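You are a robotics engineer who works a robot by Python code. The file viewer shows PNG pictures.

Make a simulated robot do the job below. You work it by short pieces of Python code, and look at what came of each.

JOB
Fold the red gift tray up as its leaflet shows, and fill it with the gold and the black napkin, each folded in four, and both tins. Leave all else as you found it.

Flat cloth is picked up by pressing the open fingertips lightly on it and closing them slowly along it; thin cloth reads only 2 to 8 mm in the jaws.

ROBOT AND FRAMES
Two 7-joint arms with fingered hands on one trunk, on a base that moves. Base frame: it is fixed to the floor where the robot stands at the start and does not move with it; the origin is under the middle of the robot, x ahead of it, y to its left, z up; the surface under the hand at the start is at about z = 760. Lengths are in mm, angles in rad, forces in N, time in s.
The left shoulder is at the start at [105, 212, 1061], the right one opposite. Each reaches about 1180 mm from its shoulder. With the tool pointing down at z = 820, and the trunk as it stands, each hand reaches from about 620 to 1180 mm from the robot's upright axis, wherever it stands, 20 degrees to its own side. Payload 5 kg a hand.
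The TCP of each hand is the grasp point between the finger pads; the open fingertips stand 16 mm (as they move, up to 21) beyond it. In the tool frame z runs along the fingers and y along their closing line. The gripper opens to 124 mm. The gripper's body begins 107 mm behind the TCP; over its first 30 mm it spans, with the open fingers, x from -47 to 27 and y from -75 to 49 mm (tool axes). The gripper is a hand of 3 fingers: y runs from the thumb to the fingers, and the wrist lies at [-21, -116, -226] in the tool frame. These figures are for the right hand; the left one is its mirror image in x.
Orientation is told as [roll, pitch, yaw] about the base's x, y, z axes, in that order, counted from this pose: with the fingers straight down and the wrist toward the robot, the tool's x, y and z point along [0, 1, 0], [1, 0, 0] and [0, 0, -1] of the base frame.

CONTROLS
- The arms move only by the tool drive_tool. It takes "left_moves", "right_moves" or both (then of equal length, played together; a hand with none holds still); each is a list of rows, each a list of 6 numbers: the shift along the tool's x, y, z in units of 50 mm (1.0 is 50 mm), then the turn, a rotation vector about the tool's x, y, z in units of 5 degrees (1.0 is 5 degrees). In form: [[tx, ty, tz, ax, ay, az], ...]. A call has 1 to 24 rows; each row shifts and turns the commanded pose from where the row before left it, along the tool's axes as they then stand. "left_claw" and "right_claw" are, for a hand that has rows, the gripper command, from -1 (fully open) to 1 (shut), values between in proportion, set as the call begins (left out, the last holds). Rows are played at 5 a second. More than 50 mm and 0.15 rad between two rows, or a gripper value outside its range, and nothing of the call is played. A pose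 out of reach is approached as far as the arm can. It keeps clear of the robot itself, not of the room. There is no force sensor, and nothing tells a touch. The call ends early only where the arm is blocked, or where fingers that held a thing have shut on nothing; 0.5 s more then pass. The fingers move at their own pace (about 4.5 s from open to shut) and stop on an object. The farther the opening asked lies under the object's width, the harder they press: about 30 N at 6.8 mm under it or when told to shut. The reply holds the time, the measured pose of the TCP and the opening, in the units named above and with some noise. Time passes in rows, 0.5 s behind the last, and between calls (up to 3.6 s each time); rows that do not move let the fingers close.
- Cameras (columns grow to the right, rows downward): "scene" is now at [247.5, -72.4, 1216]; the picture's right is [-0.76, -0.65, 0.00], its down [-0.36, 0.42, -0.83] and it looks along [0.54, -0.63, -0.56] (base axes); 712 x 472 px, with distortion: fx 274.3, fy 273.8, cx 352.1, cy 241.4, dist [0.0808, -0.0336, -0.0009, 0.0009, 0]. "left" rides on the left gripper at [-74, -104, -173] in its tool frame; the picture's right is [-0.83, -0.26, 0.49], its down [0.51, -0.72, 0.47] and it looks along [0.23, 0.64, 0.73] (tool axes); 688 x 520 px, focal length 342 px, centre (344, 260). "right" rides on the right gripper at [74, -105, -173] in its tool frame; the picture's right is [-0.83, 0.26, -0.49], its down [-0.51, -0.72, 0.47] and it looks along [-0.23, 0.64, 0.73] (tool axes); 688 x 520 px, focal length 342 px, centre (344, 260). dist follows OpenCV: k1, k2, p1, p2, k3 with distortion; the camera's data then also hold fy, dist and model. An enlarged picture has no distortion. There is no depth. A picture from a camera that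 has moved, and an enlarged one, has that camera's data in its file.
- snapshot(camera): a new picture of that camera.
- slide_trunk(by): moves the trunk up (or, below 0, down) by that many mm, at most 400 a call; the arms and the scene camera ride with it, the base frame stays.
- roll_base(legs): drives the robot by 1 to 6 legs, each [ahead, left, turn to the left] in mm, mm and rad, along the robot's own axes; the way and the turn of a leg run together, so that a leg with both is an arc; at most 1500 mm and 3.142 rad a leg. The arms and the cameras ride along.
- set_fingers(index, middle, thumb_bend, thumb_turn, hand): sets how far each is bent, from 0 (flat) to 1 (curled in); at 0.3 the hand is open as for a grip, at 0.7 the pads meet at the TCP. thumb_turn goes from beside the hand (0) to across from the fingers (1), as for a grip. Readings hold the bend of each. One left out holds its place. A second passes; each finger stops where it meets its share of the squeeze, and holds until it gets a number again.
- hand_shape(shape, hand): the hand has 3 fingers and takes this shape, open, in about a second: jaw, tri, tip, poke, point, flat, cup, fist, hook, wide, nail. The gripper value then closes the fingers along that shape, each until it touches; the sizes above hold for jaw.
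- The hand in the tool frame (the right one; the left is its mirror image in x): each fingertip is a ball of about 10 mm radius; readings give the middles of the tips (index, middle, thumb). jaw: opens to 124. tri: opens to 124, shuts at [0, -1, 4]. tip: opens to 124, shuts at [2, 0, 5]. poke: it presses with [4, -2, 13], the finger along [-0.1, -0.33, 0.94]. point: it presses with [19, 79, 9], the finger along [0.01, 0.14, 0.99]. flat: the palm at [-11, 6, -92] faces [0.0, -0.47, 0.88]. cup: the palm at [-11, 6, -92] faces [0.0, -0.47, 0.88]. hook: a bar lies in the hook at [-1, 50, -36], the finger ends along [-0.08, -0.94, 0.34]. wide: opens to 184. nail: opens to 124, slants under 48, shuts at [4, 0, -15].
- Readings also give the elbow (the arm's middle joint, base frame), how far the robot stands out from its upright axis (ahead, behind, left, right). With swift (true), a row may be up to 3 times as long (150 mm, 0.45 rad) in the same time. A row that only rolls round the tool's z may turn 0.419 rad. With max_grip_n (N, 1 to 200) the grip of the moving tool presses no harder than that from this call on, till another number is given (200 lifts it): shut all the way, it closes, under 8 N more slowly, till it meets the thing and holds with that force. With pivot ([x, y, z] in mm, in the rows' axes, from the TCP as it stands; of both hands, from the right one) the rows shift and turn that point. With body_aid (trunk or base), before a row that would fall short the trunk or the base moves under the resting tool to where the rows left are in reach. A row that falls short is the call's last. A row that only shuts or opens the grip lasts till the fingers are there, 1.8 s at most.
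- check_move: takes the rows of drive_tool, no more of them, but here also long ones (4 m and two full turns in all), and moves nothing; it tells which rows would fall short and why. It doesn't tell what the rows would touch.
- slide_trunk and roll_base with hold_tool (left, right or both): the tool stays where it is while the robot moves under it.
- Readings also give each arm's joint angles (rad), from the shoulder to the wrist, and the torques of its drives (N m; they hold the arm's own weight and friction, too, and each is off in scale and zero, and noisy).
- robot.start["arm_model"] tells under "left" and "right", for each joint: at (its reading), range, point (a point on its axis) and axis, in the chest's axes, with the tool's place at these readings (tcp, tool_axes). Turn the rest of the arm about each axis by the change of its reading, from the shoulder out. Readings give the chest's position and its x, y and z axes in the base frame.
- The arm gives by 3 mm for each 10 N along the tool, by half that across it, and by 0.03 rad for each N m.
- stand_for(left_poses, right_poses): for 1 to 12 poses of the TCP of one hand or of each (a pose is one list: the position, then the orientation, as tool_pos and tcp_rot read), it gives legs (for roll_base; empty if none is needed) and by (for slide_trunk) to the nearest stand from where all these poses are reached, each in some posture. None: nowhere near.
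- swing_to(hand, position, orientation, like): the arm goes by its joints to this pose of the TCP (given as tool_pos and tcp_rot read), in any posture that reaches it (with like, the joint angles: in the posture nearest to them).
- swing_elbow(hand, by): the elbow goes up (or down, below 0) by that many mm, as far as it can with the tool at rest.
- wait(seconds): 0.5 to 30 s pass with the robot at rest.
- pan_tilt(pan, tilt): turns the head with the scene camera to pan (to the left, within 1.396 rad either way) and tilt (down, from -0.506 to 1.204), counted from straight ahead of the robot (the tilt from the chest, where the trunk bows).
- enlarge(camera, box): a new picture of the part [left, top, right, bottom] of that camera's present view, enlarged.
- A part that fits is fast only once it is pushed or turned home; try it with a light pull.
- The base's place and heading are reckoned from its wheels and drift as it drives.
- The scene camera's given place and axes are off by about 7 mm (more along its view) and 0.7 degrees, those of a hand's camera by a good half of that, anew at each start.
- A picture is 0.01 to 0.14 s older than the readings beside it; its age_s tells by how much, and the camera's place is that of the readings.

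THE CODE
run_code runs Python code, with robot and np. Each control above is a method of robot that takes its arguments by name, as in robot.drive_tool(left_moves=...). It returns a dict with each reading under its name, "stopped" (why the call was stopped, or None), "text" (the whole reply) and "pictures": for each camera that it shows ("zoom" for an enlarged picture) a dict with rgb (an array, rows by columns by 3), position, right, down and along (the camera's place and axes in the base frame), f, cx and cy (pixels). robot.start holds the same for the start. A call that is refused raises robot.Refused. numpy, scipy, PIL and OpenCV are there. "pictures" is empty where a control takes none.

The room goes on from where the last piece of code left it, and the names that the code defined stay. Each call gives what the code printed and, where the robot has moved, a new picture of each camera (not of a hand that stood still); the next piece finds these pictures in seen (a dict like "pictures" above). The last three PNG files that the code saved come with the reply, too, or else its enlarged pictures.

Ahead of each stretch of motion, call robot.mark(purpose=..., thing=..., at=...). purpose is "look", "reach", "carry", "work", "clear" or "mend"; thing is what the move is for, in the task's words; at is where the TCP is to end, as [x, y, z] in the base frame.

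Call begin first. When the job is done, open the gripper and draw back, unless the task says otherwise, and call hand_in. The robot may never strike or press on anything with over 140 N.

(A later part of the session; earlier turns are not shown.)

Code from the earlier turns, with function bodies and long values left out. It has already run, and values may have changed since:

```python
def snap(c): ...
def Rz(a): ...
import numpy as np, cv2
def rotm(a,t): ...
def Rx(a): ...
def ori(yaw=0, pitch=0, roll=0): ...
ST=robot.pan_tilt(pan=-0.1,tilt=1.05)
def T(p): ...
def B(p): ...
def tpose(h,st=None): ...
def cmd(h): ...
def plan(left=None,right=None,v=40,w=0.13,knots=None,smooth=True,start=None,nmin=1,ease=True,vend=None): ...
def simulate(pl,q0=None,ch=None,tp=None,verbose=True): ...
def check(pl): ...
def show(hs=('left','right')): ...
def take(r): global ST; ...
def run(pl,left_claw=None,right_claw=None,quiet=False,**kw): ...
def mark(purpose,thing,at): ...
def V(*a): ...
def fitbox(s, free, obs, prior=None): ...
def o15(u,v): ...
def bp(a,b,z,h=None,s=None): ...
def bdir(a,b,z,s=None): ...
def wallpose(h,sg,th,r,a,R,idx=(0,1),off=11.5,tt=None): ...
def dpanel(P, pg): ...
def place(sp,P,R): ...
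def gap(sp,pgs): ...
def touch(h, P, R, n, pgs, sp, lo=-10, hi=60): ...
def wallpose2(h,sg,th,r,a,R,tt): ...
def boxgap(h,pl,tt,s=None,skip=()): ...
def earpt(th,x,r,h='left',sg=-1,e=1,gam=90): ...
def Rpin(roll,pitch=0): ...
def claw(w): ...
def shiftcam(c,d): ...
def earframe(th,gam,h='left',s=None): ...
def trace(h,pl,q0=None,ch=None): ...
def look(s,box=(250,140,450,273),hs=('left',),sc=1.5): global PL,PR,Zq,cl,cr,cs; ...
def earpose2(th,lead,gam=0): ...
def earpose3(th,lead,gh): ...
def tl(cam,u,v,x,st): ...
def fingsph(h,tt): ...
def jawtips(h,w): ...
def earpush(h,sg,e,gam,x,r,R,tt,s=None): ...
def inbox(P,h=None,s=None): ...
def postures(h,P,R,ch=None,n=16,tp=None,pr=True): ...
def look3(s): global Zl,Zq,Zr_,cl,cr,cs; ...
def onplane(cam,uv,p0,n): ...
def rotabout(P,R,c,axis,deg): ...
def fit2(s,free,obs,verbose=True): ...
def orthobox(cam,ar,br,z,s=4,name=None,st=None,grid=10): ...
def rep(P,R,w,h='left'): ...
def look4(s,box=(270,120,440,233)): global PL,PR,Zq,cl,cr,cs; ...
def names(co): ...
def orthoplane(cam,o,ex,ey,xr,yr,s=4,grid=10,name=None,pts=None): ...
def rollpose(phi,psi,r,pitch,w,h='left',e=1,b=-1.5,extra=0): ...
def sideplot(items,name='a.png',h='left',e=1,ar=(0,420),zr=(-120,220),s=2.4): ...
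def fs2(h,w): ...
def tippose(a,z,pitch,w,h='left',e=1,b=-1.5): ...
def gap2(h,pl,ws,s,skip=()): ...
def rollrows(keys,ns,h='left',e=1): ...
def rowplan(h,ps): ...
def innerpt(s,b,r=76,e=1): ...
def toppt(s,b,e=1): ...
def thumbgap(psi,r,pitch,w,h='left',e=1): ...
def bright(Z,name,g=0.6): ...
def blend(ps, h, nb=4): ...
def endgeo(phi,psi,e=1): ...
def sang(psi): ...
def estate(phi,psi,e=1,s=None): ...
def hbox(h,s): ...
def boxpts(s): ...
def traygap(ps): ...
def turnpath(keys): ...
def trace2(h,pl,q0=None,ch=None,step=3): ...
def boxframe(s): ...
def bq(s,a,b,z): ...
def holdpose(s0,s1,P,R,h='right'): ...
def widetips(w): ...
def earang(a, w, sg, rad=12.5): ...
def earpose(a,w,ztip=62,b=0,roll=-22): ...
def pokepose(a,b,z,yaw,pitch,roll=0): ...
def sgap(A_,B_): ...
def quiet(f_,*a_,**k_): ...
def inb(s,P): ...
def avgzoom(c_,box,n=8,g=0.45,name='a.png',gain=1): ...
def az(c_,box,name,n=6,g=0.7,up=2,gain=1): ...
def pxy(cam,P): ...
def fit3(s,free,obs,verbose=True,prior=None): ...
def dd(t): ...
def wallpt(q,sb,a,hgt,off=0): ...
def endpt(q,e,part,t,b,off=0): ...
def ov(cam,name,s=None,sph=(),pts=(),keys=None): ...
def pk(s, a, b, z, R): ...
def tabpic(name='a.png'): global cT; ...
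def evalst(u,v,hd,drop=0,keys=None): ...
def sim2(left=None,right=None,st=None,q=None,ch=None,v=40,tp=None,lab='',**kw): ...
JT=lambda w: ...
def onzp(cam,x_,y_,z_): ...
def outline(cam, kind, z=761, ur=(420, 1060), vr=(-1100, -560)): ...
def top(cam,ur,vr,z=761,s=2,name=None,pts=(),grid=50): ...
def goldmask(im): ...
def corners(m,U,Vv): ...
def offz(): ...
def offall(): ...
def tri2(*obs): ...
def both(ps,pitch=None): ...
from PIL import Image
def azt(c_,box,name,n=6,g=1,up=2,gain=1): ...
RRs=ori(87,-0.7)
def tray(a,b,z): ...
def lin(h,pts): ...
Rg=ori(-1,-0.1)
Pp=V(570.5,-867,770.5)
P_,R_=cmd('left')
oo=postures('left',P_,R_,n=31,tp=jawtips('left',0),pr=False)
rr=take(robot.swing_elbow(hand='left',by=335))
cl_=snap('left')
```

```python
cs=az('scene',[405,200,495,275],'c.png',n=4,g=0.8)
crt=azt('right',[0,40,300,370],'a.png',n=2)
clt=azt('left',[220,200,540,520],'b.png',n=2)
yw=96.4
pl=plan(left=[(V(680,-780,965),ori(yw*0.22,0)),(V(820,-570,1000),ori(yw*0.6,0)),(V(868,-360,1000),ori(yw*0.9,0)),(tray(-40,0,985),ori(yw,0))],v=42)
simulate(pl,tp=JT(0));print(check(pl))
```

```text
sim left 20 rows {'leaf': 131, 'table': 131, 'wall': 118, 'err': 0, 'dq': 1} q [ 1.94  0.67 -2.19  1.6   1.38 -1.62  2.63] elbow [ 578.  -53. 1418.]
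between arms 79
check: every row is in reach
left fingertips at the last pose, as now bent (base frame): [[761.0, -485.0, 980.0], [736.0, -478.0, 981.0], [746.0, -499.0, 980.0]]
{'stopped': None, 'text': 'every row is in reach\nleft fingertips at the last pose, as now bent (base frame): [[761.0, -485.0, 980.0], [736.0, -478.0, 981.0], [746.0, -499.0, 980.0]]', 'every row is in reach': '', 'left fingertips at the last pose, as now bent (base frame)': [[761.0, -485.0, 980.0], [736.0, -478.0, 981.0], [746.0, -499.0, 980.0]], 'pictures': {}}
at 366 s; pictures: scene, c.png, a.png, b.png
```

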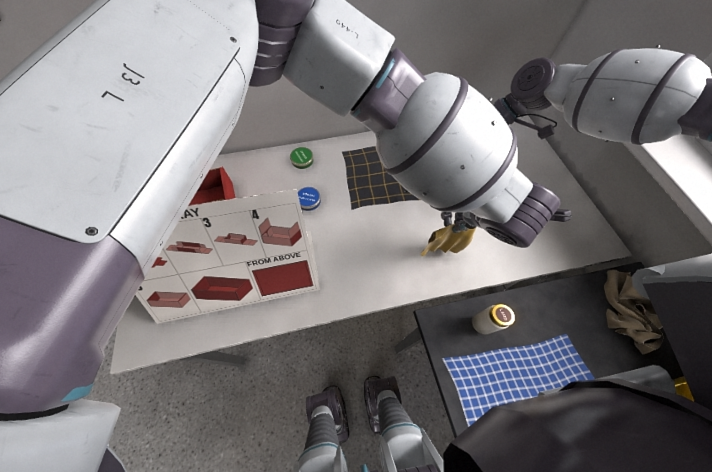

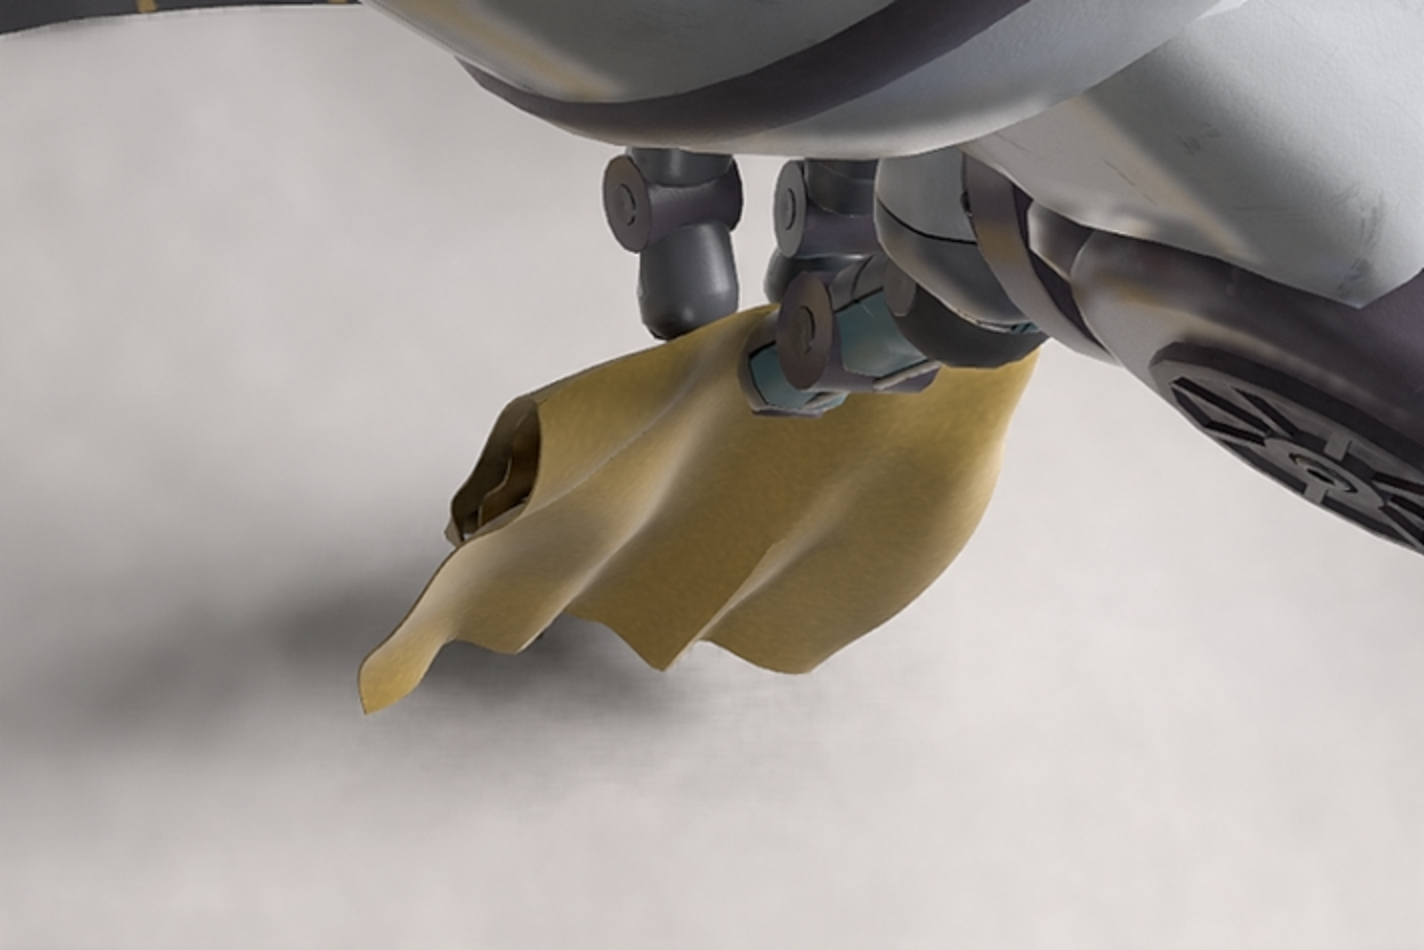

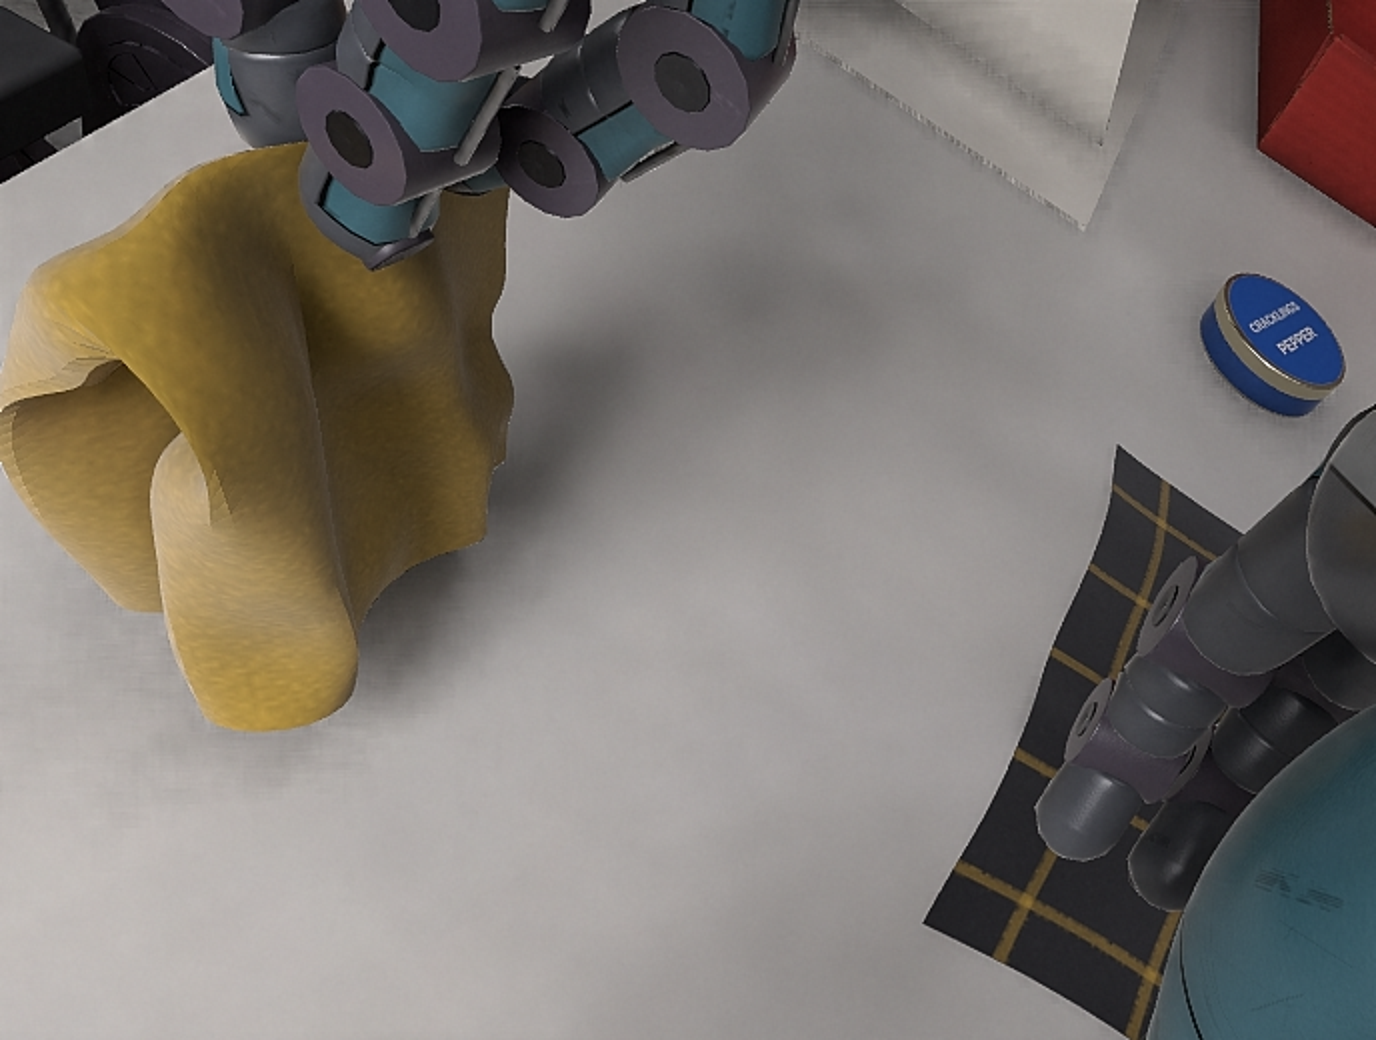

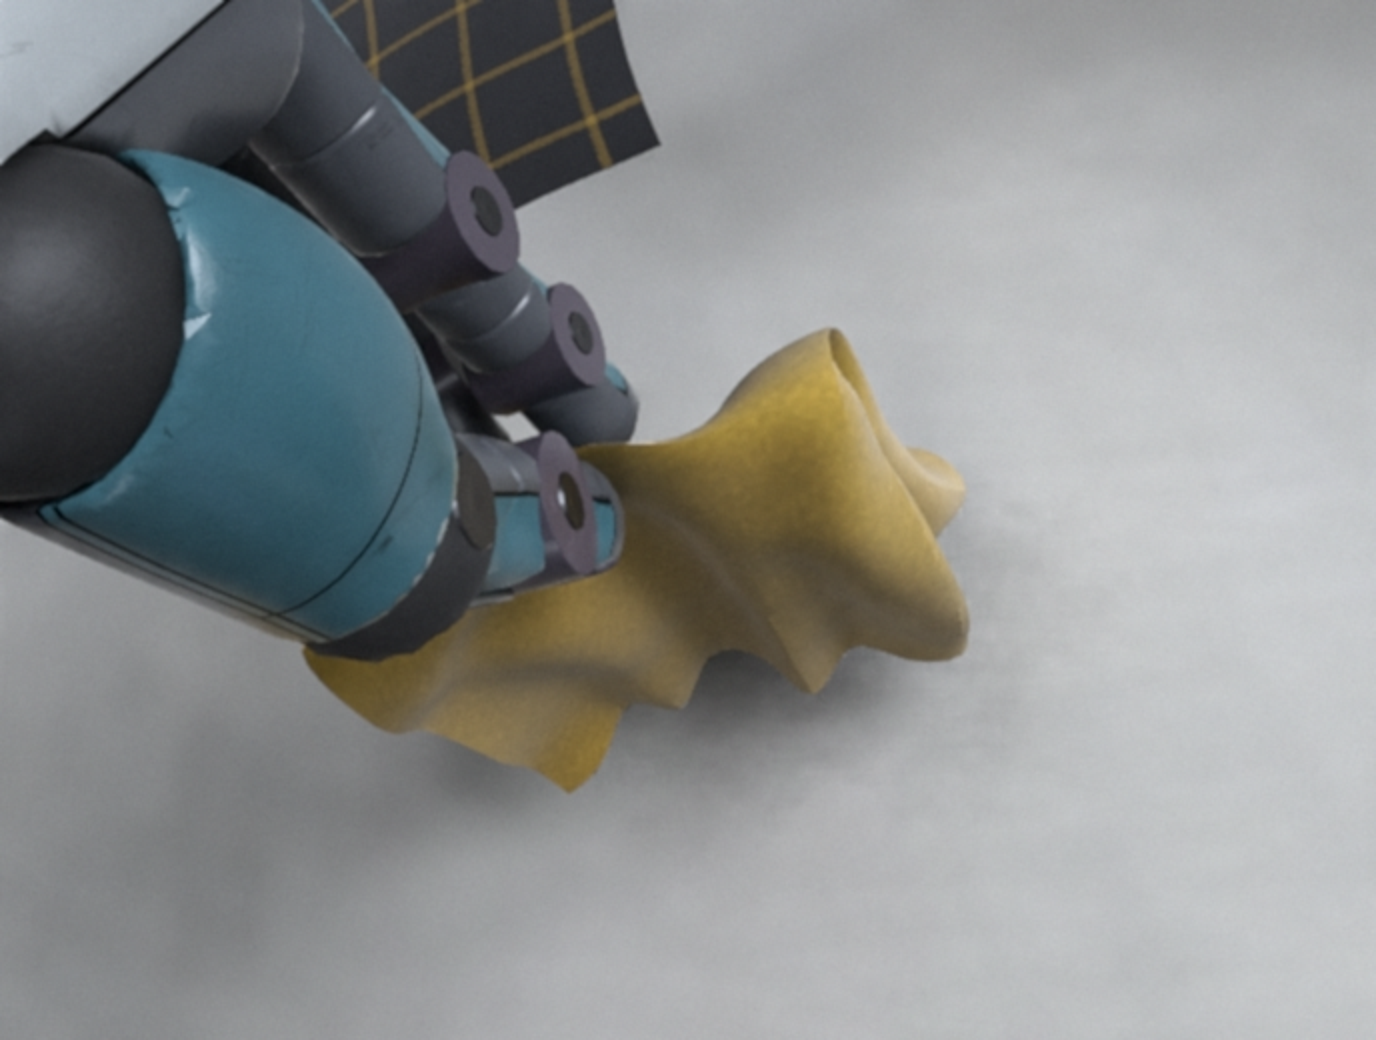

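```python
P_,R_=tpose('left')
off=V(4.5,3.5,0)
cs_=dict(shiftcam(cs,off));cs_['up']=cs['up']
for nm,a,b in [('hem corner',(366,713),(570,793)),('r2',(518,653),(684,708)),('pleat',(664,670),(815,693)),('crease corner',(805,673),(950,660))]:
    p,e=tri2((cs_,a),(clt,b));print(nm,p.round(),e,'tool',((p-P_)@R_).round())
for nm,a,b in [('crease top',(40,268),(832,328)),('far crease corner',(250,731),(962,490))]:
    p,e=tri2((crt,a),(clt,b));print(nm,p.round(),e,'tool',((p-P_)@R_).round())
print(((onzp(cs_,535,398,895)-P_)@R_).round())
```

```text
hem corner [ 536. -802.  796.] [3.6, 3.6] tool [ 65. -36. 110.]
r2 [ 542. -840.  798.] [3.5, 3.5] tool [ 27. -29. 109.]
pleat [ 532. -872.  794.] [3.7, 3.7] tool [ -5. -38. 113.]
crease corner [ 527. -904.  789.] [4.1, 4.1] tool [-38. -43. 117.]
crease top [ 558. -928.  908.] [0.9, 0.9] tool [-61. -12.  -2.]
far crease corner [ 572. -924.  772.] [0.9, 0.9] tool [-57.   2. 135.]
[ 45. -18.  11.]
at 366 s; pictures: none, as the robot has not moved
```

```python
pl=plan(left=[(V(680,-780,965),ori(yw*0.22,0)),(V(820,-570,1005),ori(yw*0.6,0)),(V(868,-380,1005),ori(yw*0.9,0)),(tray(-50,0,990),ori(yw,0))],v=38)
simulate(pl,tp=JT(0))
mark('carry','gold napkin',tray(-50,0,990))
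run(pl)
clt=azt('left',[130,130,620,520],'b.png',n=3,g=0.8)
```

```text
sim left 22 rows {'leaf': 131, 'table': 131, 'wall': 116, 'err': 0, 'dq': 1} q [ 1.94  0.65 -2.18  1.6   1.38 -1.63  2.63] elbow [ 582.  -58. 1420.]
between arms 78
left tcp [ 867.5 -218.1  989.9] off cmd [-0.1  0.6 -0.1] [ 0.2 -0.1 -0.1] w 0.0 jaw bend [0.69, 0.71, 0.7, 1.0]
   tips [[878.1, -212.7, 984.7], [851.6, -215.0, 986.3], [869.2, -230.3, 984.8]] tool [[-11.1, 4.1, 5.2], [15.4, 4.8, 3.6], [-0.4, -12.4, 5.1]]
   q [1.75, 0.73, -1.89, 1.6, 1.22, -1.81, 2.59] tq [43.8, -2.9, 20.4, 2.4, -1.2, -0.7, 0.2] elbow [ 568.  -33. 1354.] {'leaf': 158, 'table': 214, 'wall': 117}
t 371.0 between arms 273 stopped None
at 371 s; pictures: scene, left, b.png
```

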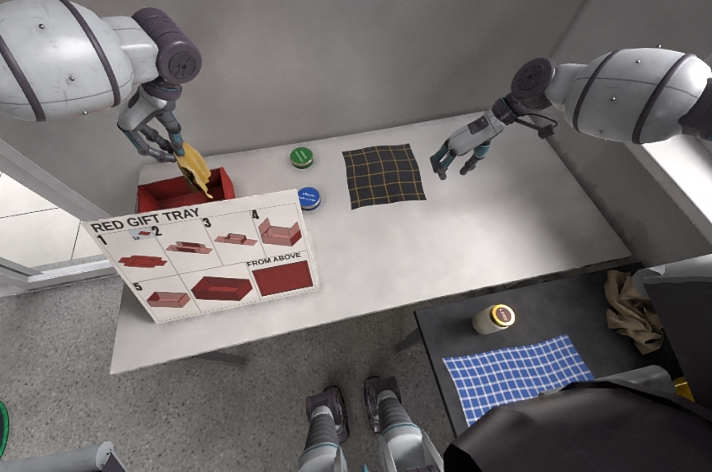

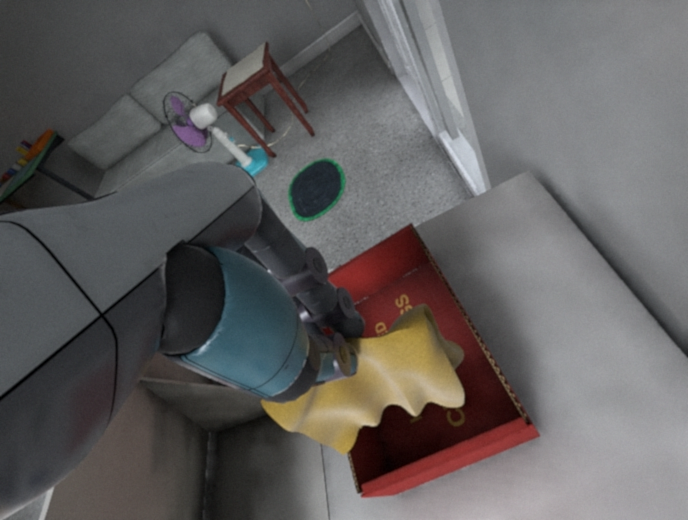

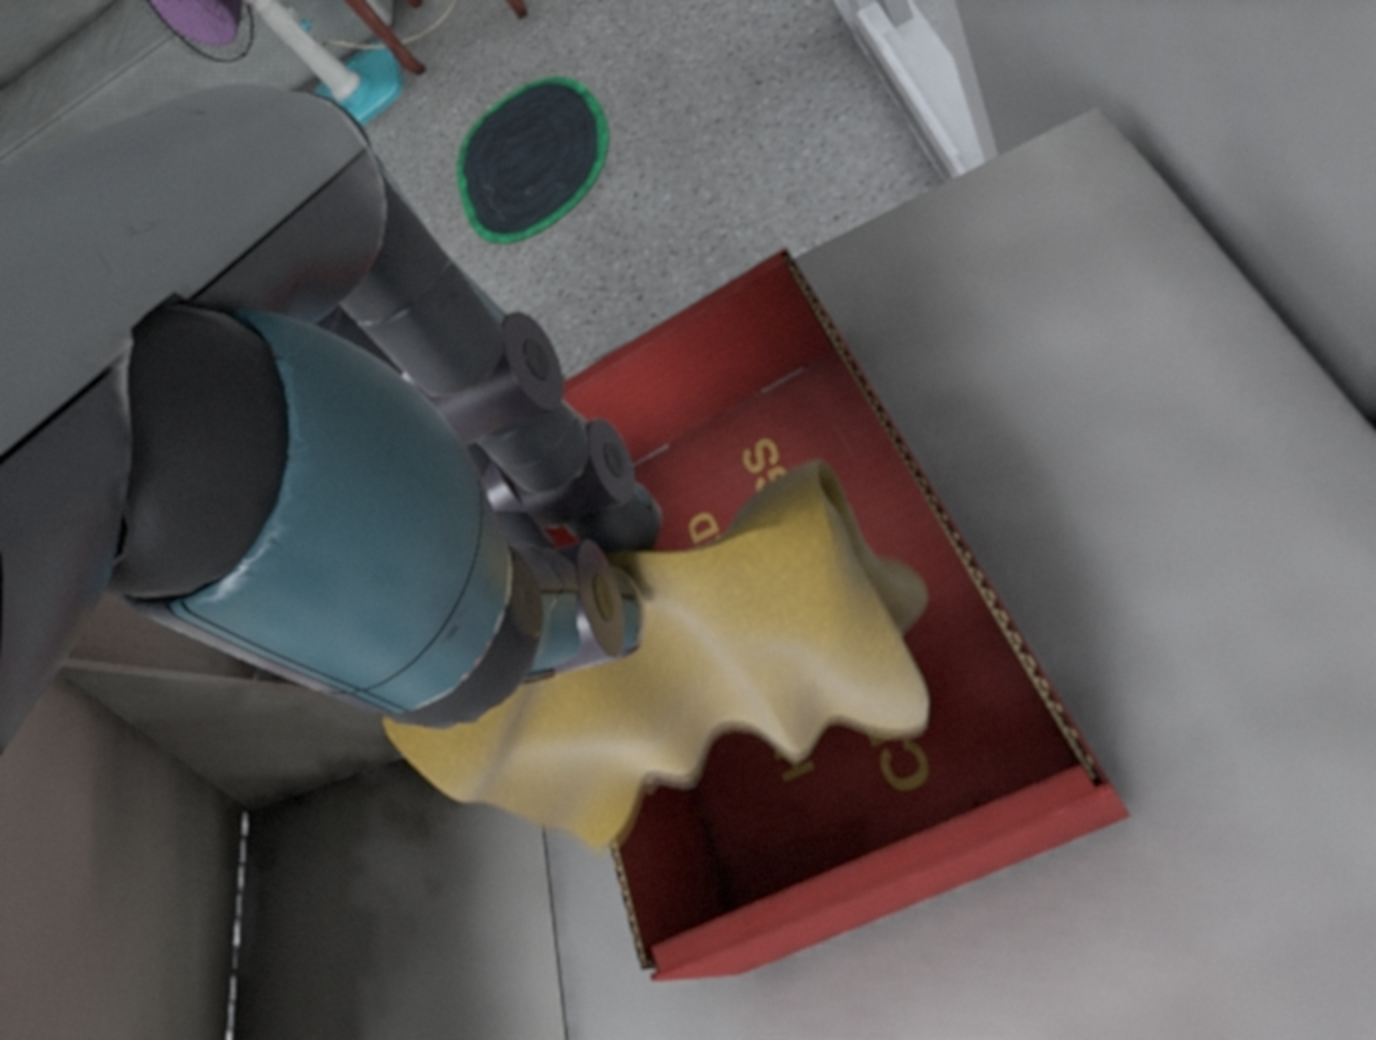

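```python
def tco(p): 
    y_=np.radians(6.4);d=p-V(862,-169,0);return V(d@V(-np.sin(y_),np.cos(y_),0),d@V(np.cos(y_),np.sin(y_),0),p[2])
for nm,px in dict(far_left=(786,256),far_right_in=(1078,768),near_right_in=(651,948),far_right_out=(1112,790)).items():
    for z_ in (838,842): 
        p=onzp(clt,*px,z_);print(nm,z_,p.round(1),tco(p).round(1))
print('slot',[tco(onzp(clt,*px,761)).round(1) for px in [(785,380),(650,457)]])
cs=az('scene',[120,110,260,225],'c.png',n=4,g=0.8)
```

```text
far_left 838 [923.2 -40.1 838. ] [121.3  75.2 838. ]
far_left 842 [923.7 -43.5 842. ] [117.9  75.3 842. ]
far_right_in 838 [ 944.5 -268.1  838. ] [-107.7   71.   838. ]
far_right_in 842 [ 944.7 -268.7  842. ] [-108.3   71.   842. ]
near_right_in 838 [ 795.5 -283.9  838. ] [-106.7  -78.9  838. ]
near_right_in 842 [ 797.5 -284.2  842. ] [-107.3  -77.   842. ]
far_right_out 838 [ 950.5 -275.8  838. ] [-116.    76.1  838. ]
far_right_out 842 [ 950.6 -276.3  842. ] [-116.5   76.1  842. ]
slot [array([114.4,  41.5, 761. ]), array([114.5, -42.1, 761. ])]
at 372 s; pictures: c.png
```

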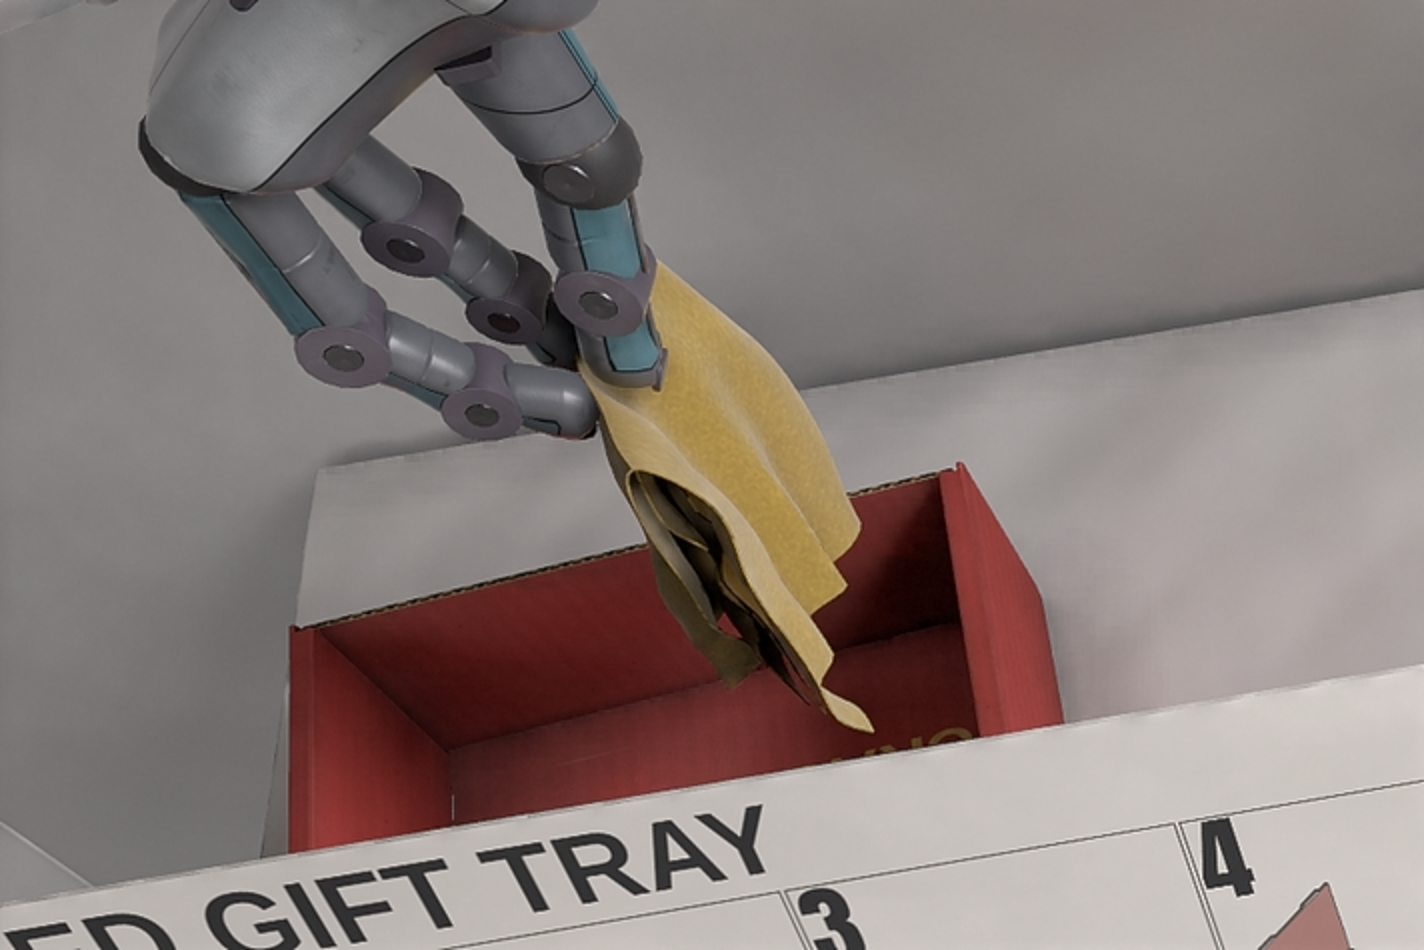

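```python
for w_ in (0,15,25,40,60,82,95):
    S_=np.vstack(fs2('left',w_));m=S_[:,2]>-68
    print(w_,'y max',(S_[m,1]+S_[m,3]).max().round(),'y min',(S_[m,1]-S_[m,3]).min().round(), 'all',(S_[:,1]+S_[:,3]).max().round())
Ry=ori(yw,0)
lay=[(tray(-56,0,945),Ry),(tray(-78,0,903),Ry),(tray(-46,0,893),Ry),(tray(-16,0,880),ori(yw,-1)),(tray(10,0,860),ori(yw,-2)),(tray(29,0,834),ori(yw,-3)),(tray(40,0,806),ori(yw,-4)),(tray(42,0,788),ori(yw,-4))]
pl=plan(left=lay,v=22)
simulate(pl,tp=JT(0));print(len(pl['left']))
P_,R_=cmd('left')
oo=postures('left',P_,R_,n=31,tp=jawtips('left',0),pr=False)
for ang,q,E,c in oo:
    if q[5]<0 and ang<85:
        print(round(ang),q.round(2),E.round());simulate(pl,q0={'left':q,'right':np.array(ST['right_joint angles'])},tp=JT(0))
```

```text
0 y max 54.0 y min -55.0 all 54.0
15 y max 57.0 y min -58.0 all 57.0
25 y max 59.0 y min -60.0 all 59.0
40 y max 62.0 y min -63.0 all 62.0
60 y max 65.0 y min -66.0 all 65.0
82 y max 68.0 y min -69.0 all 68.0
95 y max 73.0 y min -74.0 all 73.0
Traceback (most recent call last):
  File "code250", line 5, in <module>
    lay=[(tray(-56,0,945),Ry),(tray(-78,0,903),Ry),(tray(-46,0,893),Ry),(tray(-16,0,880),ori(yw,-1)),(tray(10,0,860),ori(yw,-2)),(tray(29,0,834),ori(yw,-3)),(tray(40,0,806),ori(yw,-4)),(tray(42,0,788),ori(yw,-4))]
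                                                                                         ~~~^^^^^^^
TypeError: 'numpy.ndarray' object is not callable
at 372 s; pictures: none, as the robot has not moved
```

```python
Rlay=Ry.copy()
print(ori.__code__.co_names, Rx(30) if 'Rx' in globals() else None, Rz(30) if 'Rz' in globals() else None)
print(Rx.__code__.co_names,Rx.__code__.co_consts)
```

```text
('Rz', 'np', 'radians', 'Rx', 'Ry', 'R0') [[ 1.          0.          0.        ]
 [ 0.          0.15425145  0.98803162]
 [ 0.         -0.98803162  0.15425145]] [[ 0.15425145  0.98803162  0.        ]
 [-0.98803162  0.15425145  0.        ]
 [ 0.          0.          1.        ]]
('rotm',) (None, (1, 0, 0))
at 372 s; pictures: none, as the robot has not moved
```

```python
Ry=lambda a_: rotm((0,1,0),a_)
print(np.abs(ori(yw,0)-Rlay).max(), np.abs(ori(-1,-0.1)-Rg).max(), np.abs(ori(87,-0.7)-RRs).max())
lay=[(tray(-56,0,945),Rlay),(tray(-78,0,903),Rlay),(tray(-46,0,893),Rlay),(tray(-16,0,880),ori(yw,-1)),(tray(10,0,860),ori(yw,-2)),(tray(29,0,834),ori(yw,-3)),(tray(39,0,806),ori(yw,-4)),(tray(41,0,788),ori(yw,-4))]
pl=plan(left=lay,v=22)
simulate(pl,tp=JT(0));print(len(pl['left']))
P_,R_=cmd('left')
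oo=postures('left',P_,R_,n=31,tp=jawtips('left',0),pr=False)
for ang,q,E,c in oo:
    if q[5]<0 and ang<85:
        print(round(ang),q.round(2),E.round());simulate(pl,q0={'left':q,'right':np.array(ST['right_joint angles'])},tp=JT(0))
```

```text
0.0 0.0 0.0
sim left 14 rows {'leaf': 32, 'table': 11, 'wall': 114, 'err': 0, 'dq': 0} q [ 1.51  0.76 -1.96  1.39  1.09 -1.45  2.52] elbow [ 543.  -19. 1264.]
between arms 273
15
40 [ 2.14  0.48 -2.55  1.6   1.62 -1.37  2.65] [ 599. -123. 1503.]
sim left 14 rows {'leaf': 77, 'table': 11, 'wall': 114, 'err': 0, 'dq': 0} q [ 1.81  0.57 -2.54  1.39  1.44 -1.13  2.62] elbow [ 602.  -86. 1361.]
between arms 273
55 [ 2.03  0.59 -2.34  1.6   1.48 -1.53  2.65] [ 589.  -80. 1456.]
sim left 14 rows {'leaf': 67, 'table': 11, 'wall': 114, 'err': 0, 'dq': 0} q [ 1.75  0.64 -2.4   1.39  1.34 -1.22  2.61] elbow [ 587.  -62. 1337.]
between arms 273
65 [ 1.91  0.67 -2.14  1.6   1.36 -1.66  2.63] [ 580.  -53. 1411.]
sim left 14 rows {'leaf': 53, 'table': 11, 'wall': 114, 'err': 0, 'dq': 0} q [ 1.65  0.7  -2.21  1.39  1.23 -1.33  2.57] elbow [ 567.  -38. 1306.]
between arms 273
75 [ 1.77  0.72 -1.93  1.6   1.24 -1.78  2.6 ] [ 569.  -35. 1362.]
sim left 14 rows {'leaf': 35, 'table': 11, 'wall': 114, 'err': 0, 'dq': 0} q [ 1.53  0.76 -2.    1.39  1.11 -1.43  2.53] elbow [ 546.  -21. 1270.]
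between arms 273
at 372 s; pictures: none, as the robot has not moved
```

```python
pl=plan(left=lay[:2],v=22)
simulate(pl,tp=JT(0))
mark('carry','gold napkin',lay[-1][0])
run(pl)
clt=azt('left',[130,100,688,520],'b.png',n=3,g=0.8)
cs=az('scene',[120,120,260,225],'c.png',n=4,g=0.7)
simulate(plan(left=lay[2:],v=22),tp=JT(0))
```

```text
sim left 6 rows {'leaf': 116, 'table': 127, 'wall': 113, 'err': 0, 'dq': 0} q [ 1.64  0.64 -1.91  1.51  1.18 -1.72  2.64] elbow [ 587.  -67. 1308.]
between arms 273
left tcp [ 869.7 -246.4  902.5] off cmd [-1.   0.1 -0.5] [ 0.3  0.1 -0. ] w 0.0 jaw bend [0.69, 0.71, 0.7, 1.0]
   tips [[880.3, -241.1, 897.3], [853.9, -243.4, 899.0], [871.5, -258.7, 897.3]] tool [[-11.1, 4.1, 5.2], [15.4, 4.8, 3.6], [-0.4, -12.4, 5.1]]
   q [1.63, 0.64, -1.91, 1.51, 1.18, -1.73, 2.64] tq [46.8, -1.1, 20.0, 4.1, -1.3, -0.7, 0.2] elbow [ 586.  -67. 1308.] {'leaf': 115, 'table': 127, 'wall': 114}
t 373.9 between arms 273 stopped None
sim left 10 rows {'leaf': 32, 'table': 11, 'wall': 114, 'err': 0, 'dq': 0} q [ 1.5   0.76 -1.95  1.39  1.09 -1.45  2.52] elbow [ 542.  -19. 1263.]
between arms 273
at 374 s; pictures: scene, left, b.png, c.png
```

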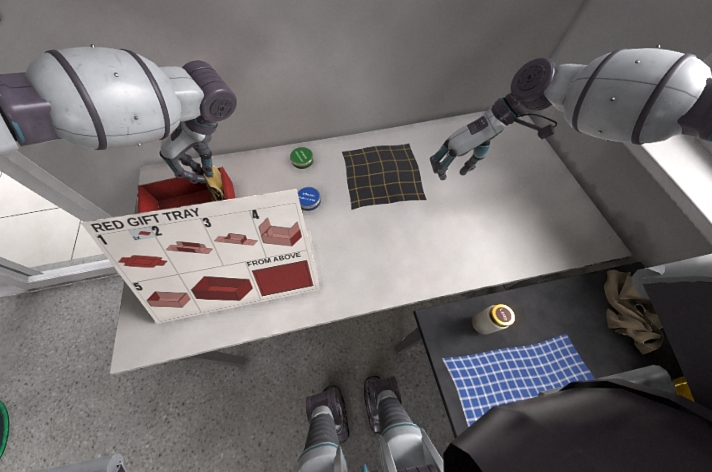

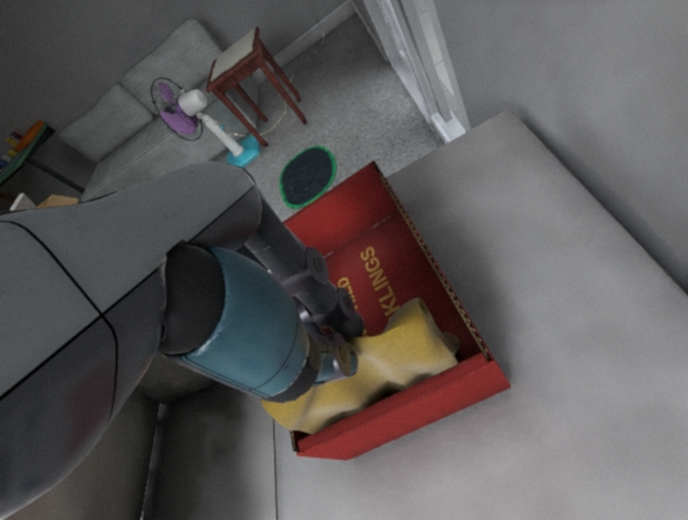

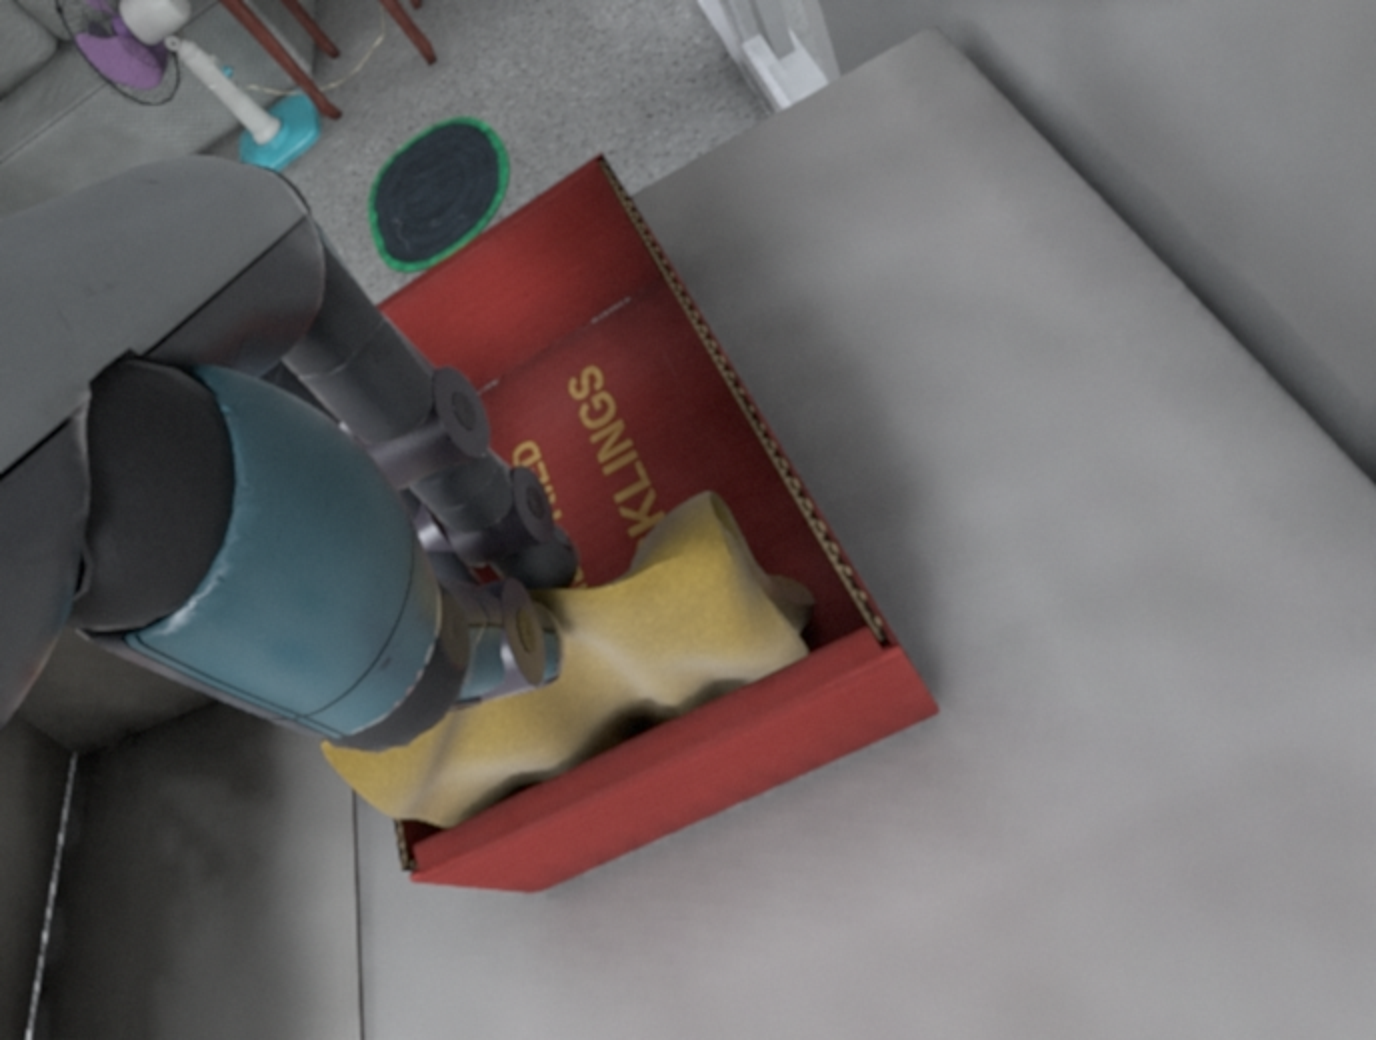

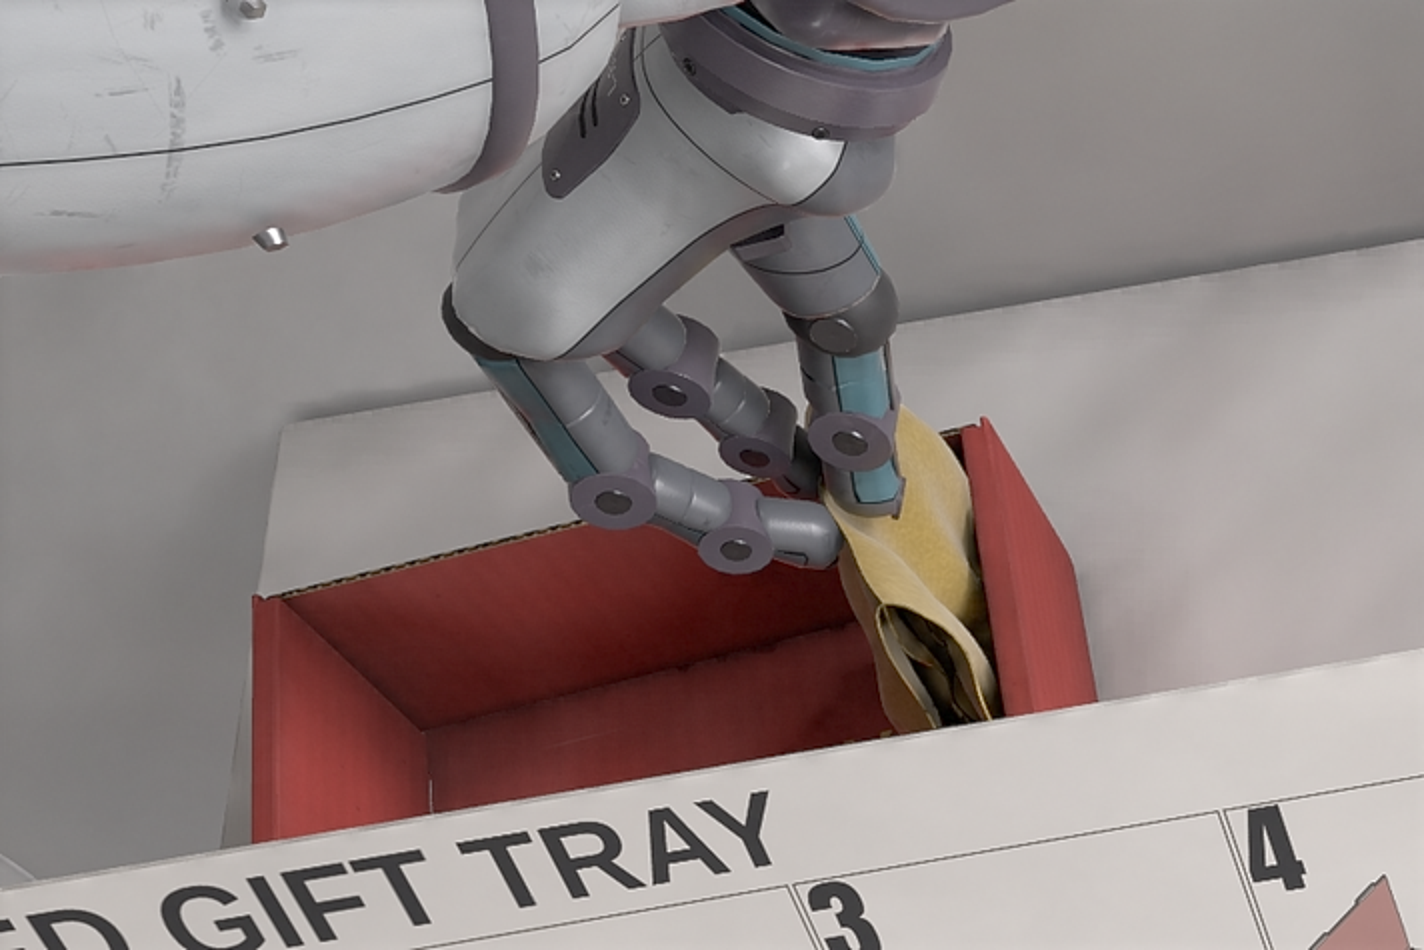

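```python
lay2=[(tray(-70,0,886),Rlay),(tray(-32,0,876),Rlay),(tray(4,0,854),ori(yw,-1)),(tray(31,0,822),ori(yw,-2)),(tray(43,0,789),ori(yw,-2))]
pl=plan(left=lay2,v=18)
simulate(pl,tp=JT(0));print([tco(p).round().tolist() for p,_ in pl['left']])
run(pl)
clt=azt('left',[130,100,688,520],'b.png',n=3,g=0.7)
cs=az('scene',[120,130,260,225],'c.png',n=4,g=0.7)
```

```text
sim left 12 rows {'leaf': 31, 'table': 13, 'wall': 114, 'err': 0, 'dq': 0} q [ 1.51  0.75 -1.97  1.38  1.08 -1.47  2.53] elbow [ 546.  -24. 1263.]
between arms 273
[[-78.0, -0.0, 903.0], [-75.0, -0.0, 894.0], [-65.0, 0.0, 883.0], [-48.0, 0.0, 880.0], [-32.0, -0.0, 876.0], [-17.0, -0.0, 869.0], [-2.0, 0.0, 859.0], [11.0, -0.0, 848.0], [22.0, -0.0, 836.0], [31.0, -0.0, 821.0], [38.0, -0.0, 806.0], [41.0, -0.0, 796.0], [43.0, -0.0, 789.0]]
left tcp [ 856.9 -126.5  789.6] off cmd [-0.3 -0.2  0.6] [ 0.1 -0.2 -0.1] w 0.0 jaw bend [0.7, 0.71, 0.7, 1.0]
   tips [[867.6, -121.4, 784.3], [841.1, -123.5, 785.8], [858.7, -138.9, 784.9]] tool [[-11.1, 4.1, 5.2], [15.4, 4.8, 3.6], [-0.4, -12.4, 5.1]]
   q [1.5, 0.75, -1.96, 1.38, 1.07, -1.48, 2.53] tq [40.4, 1.1, 16.6, 3.9, -0.9, -0.4, 0.2] elbow [ 544.  -23. 1262.] {'leaf': 31, 'table': 14, 'wall': 128}
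t 376.9 between arms 273 stopped None
at 377 s; pictures: scene, left, b.png, c.png
```

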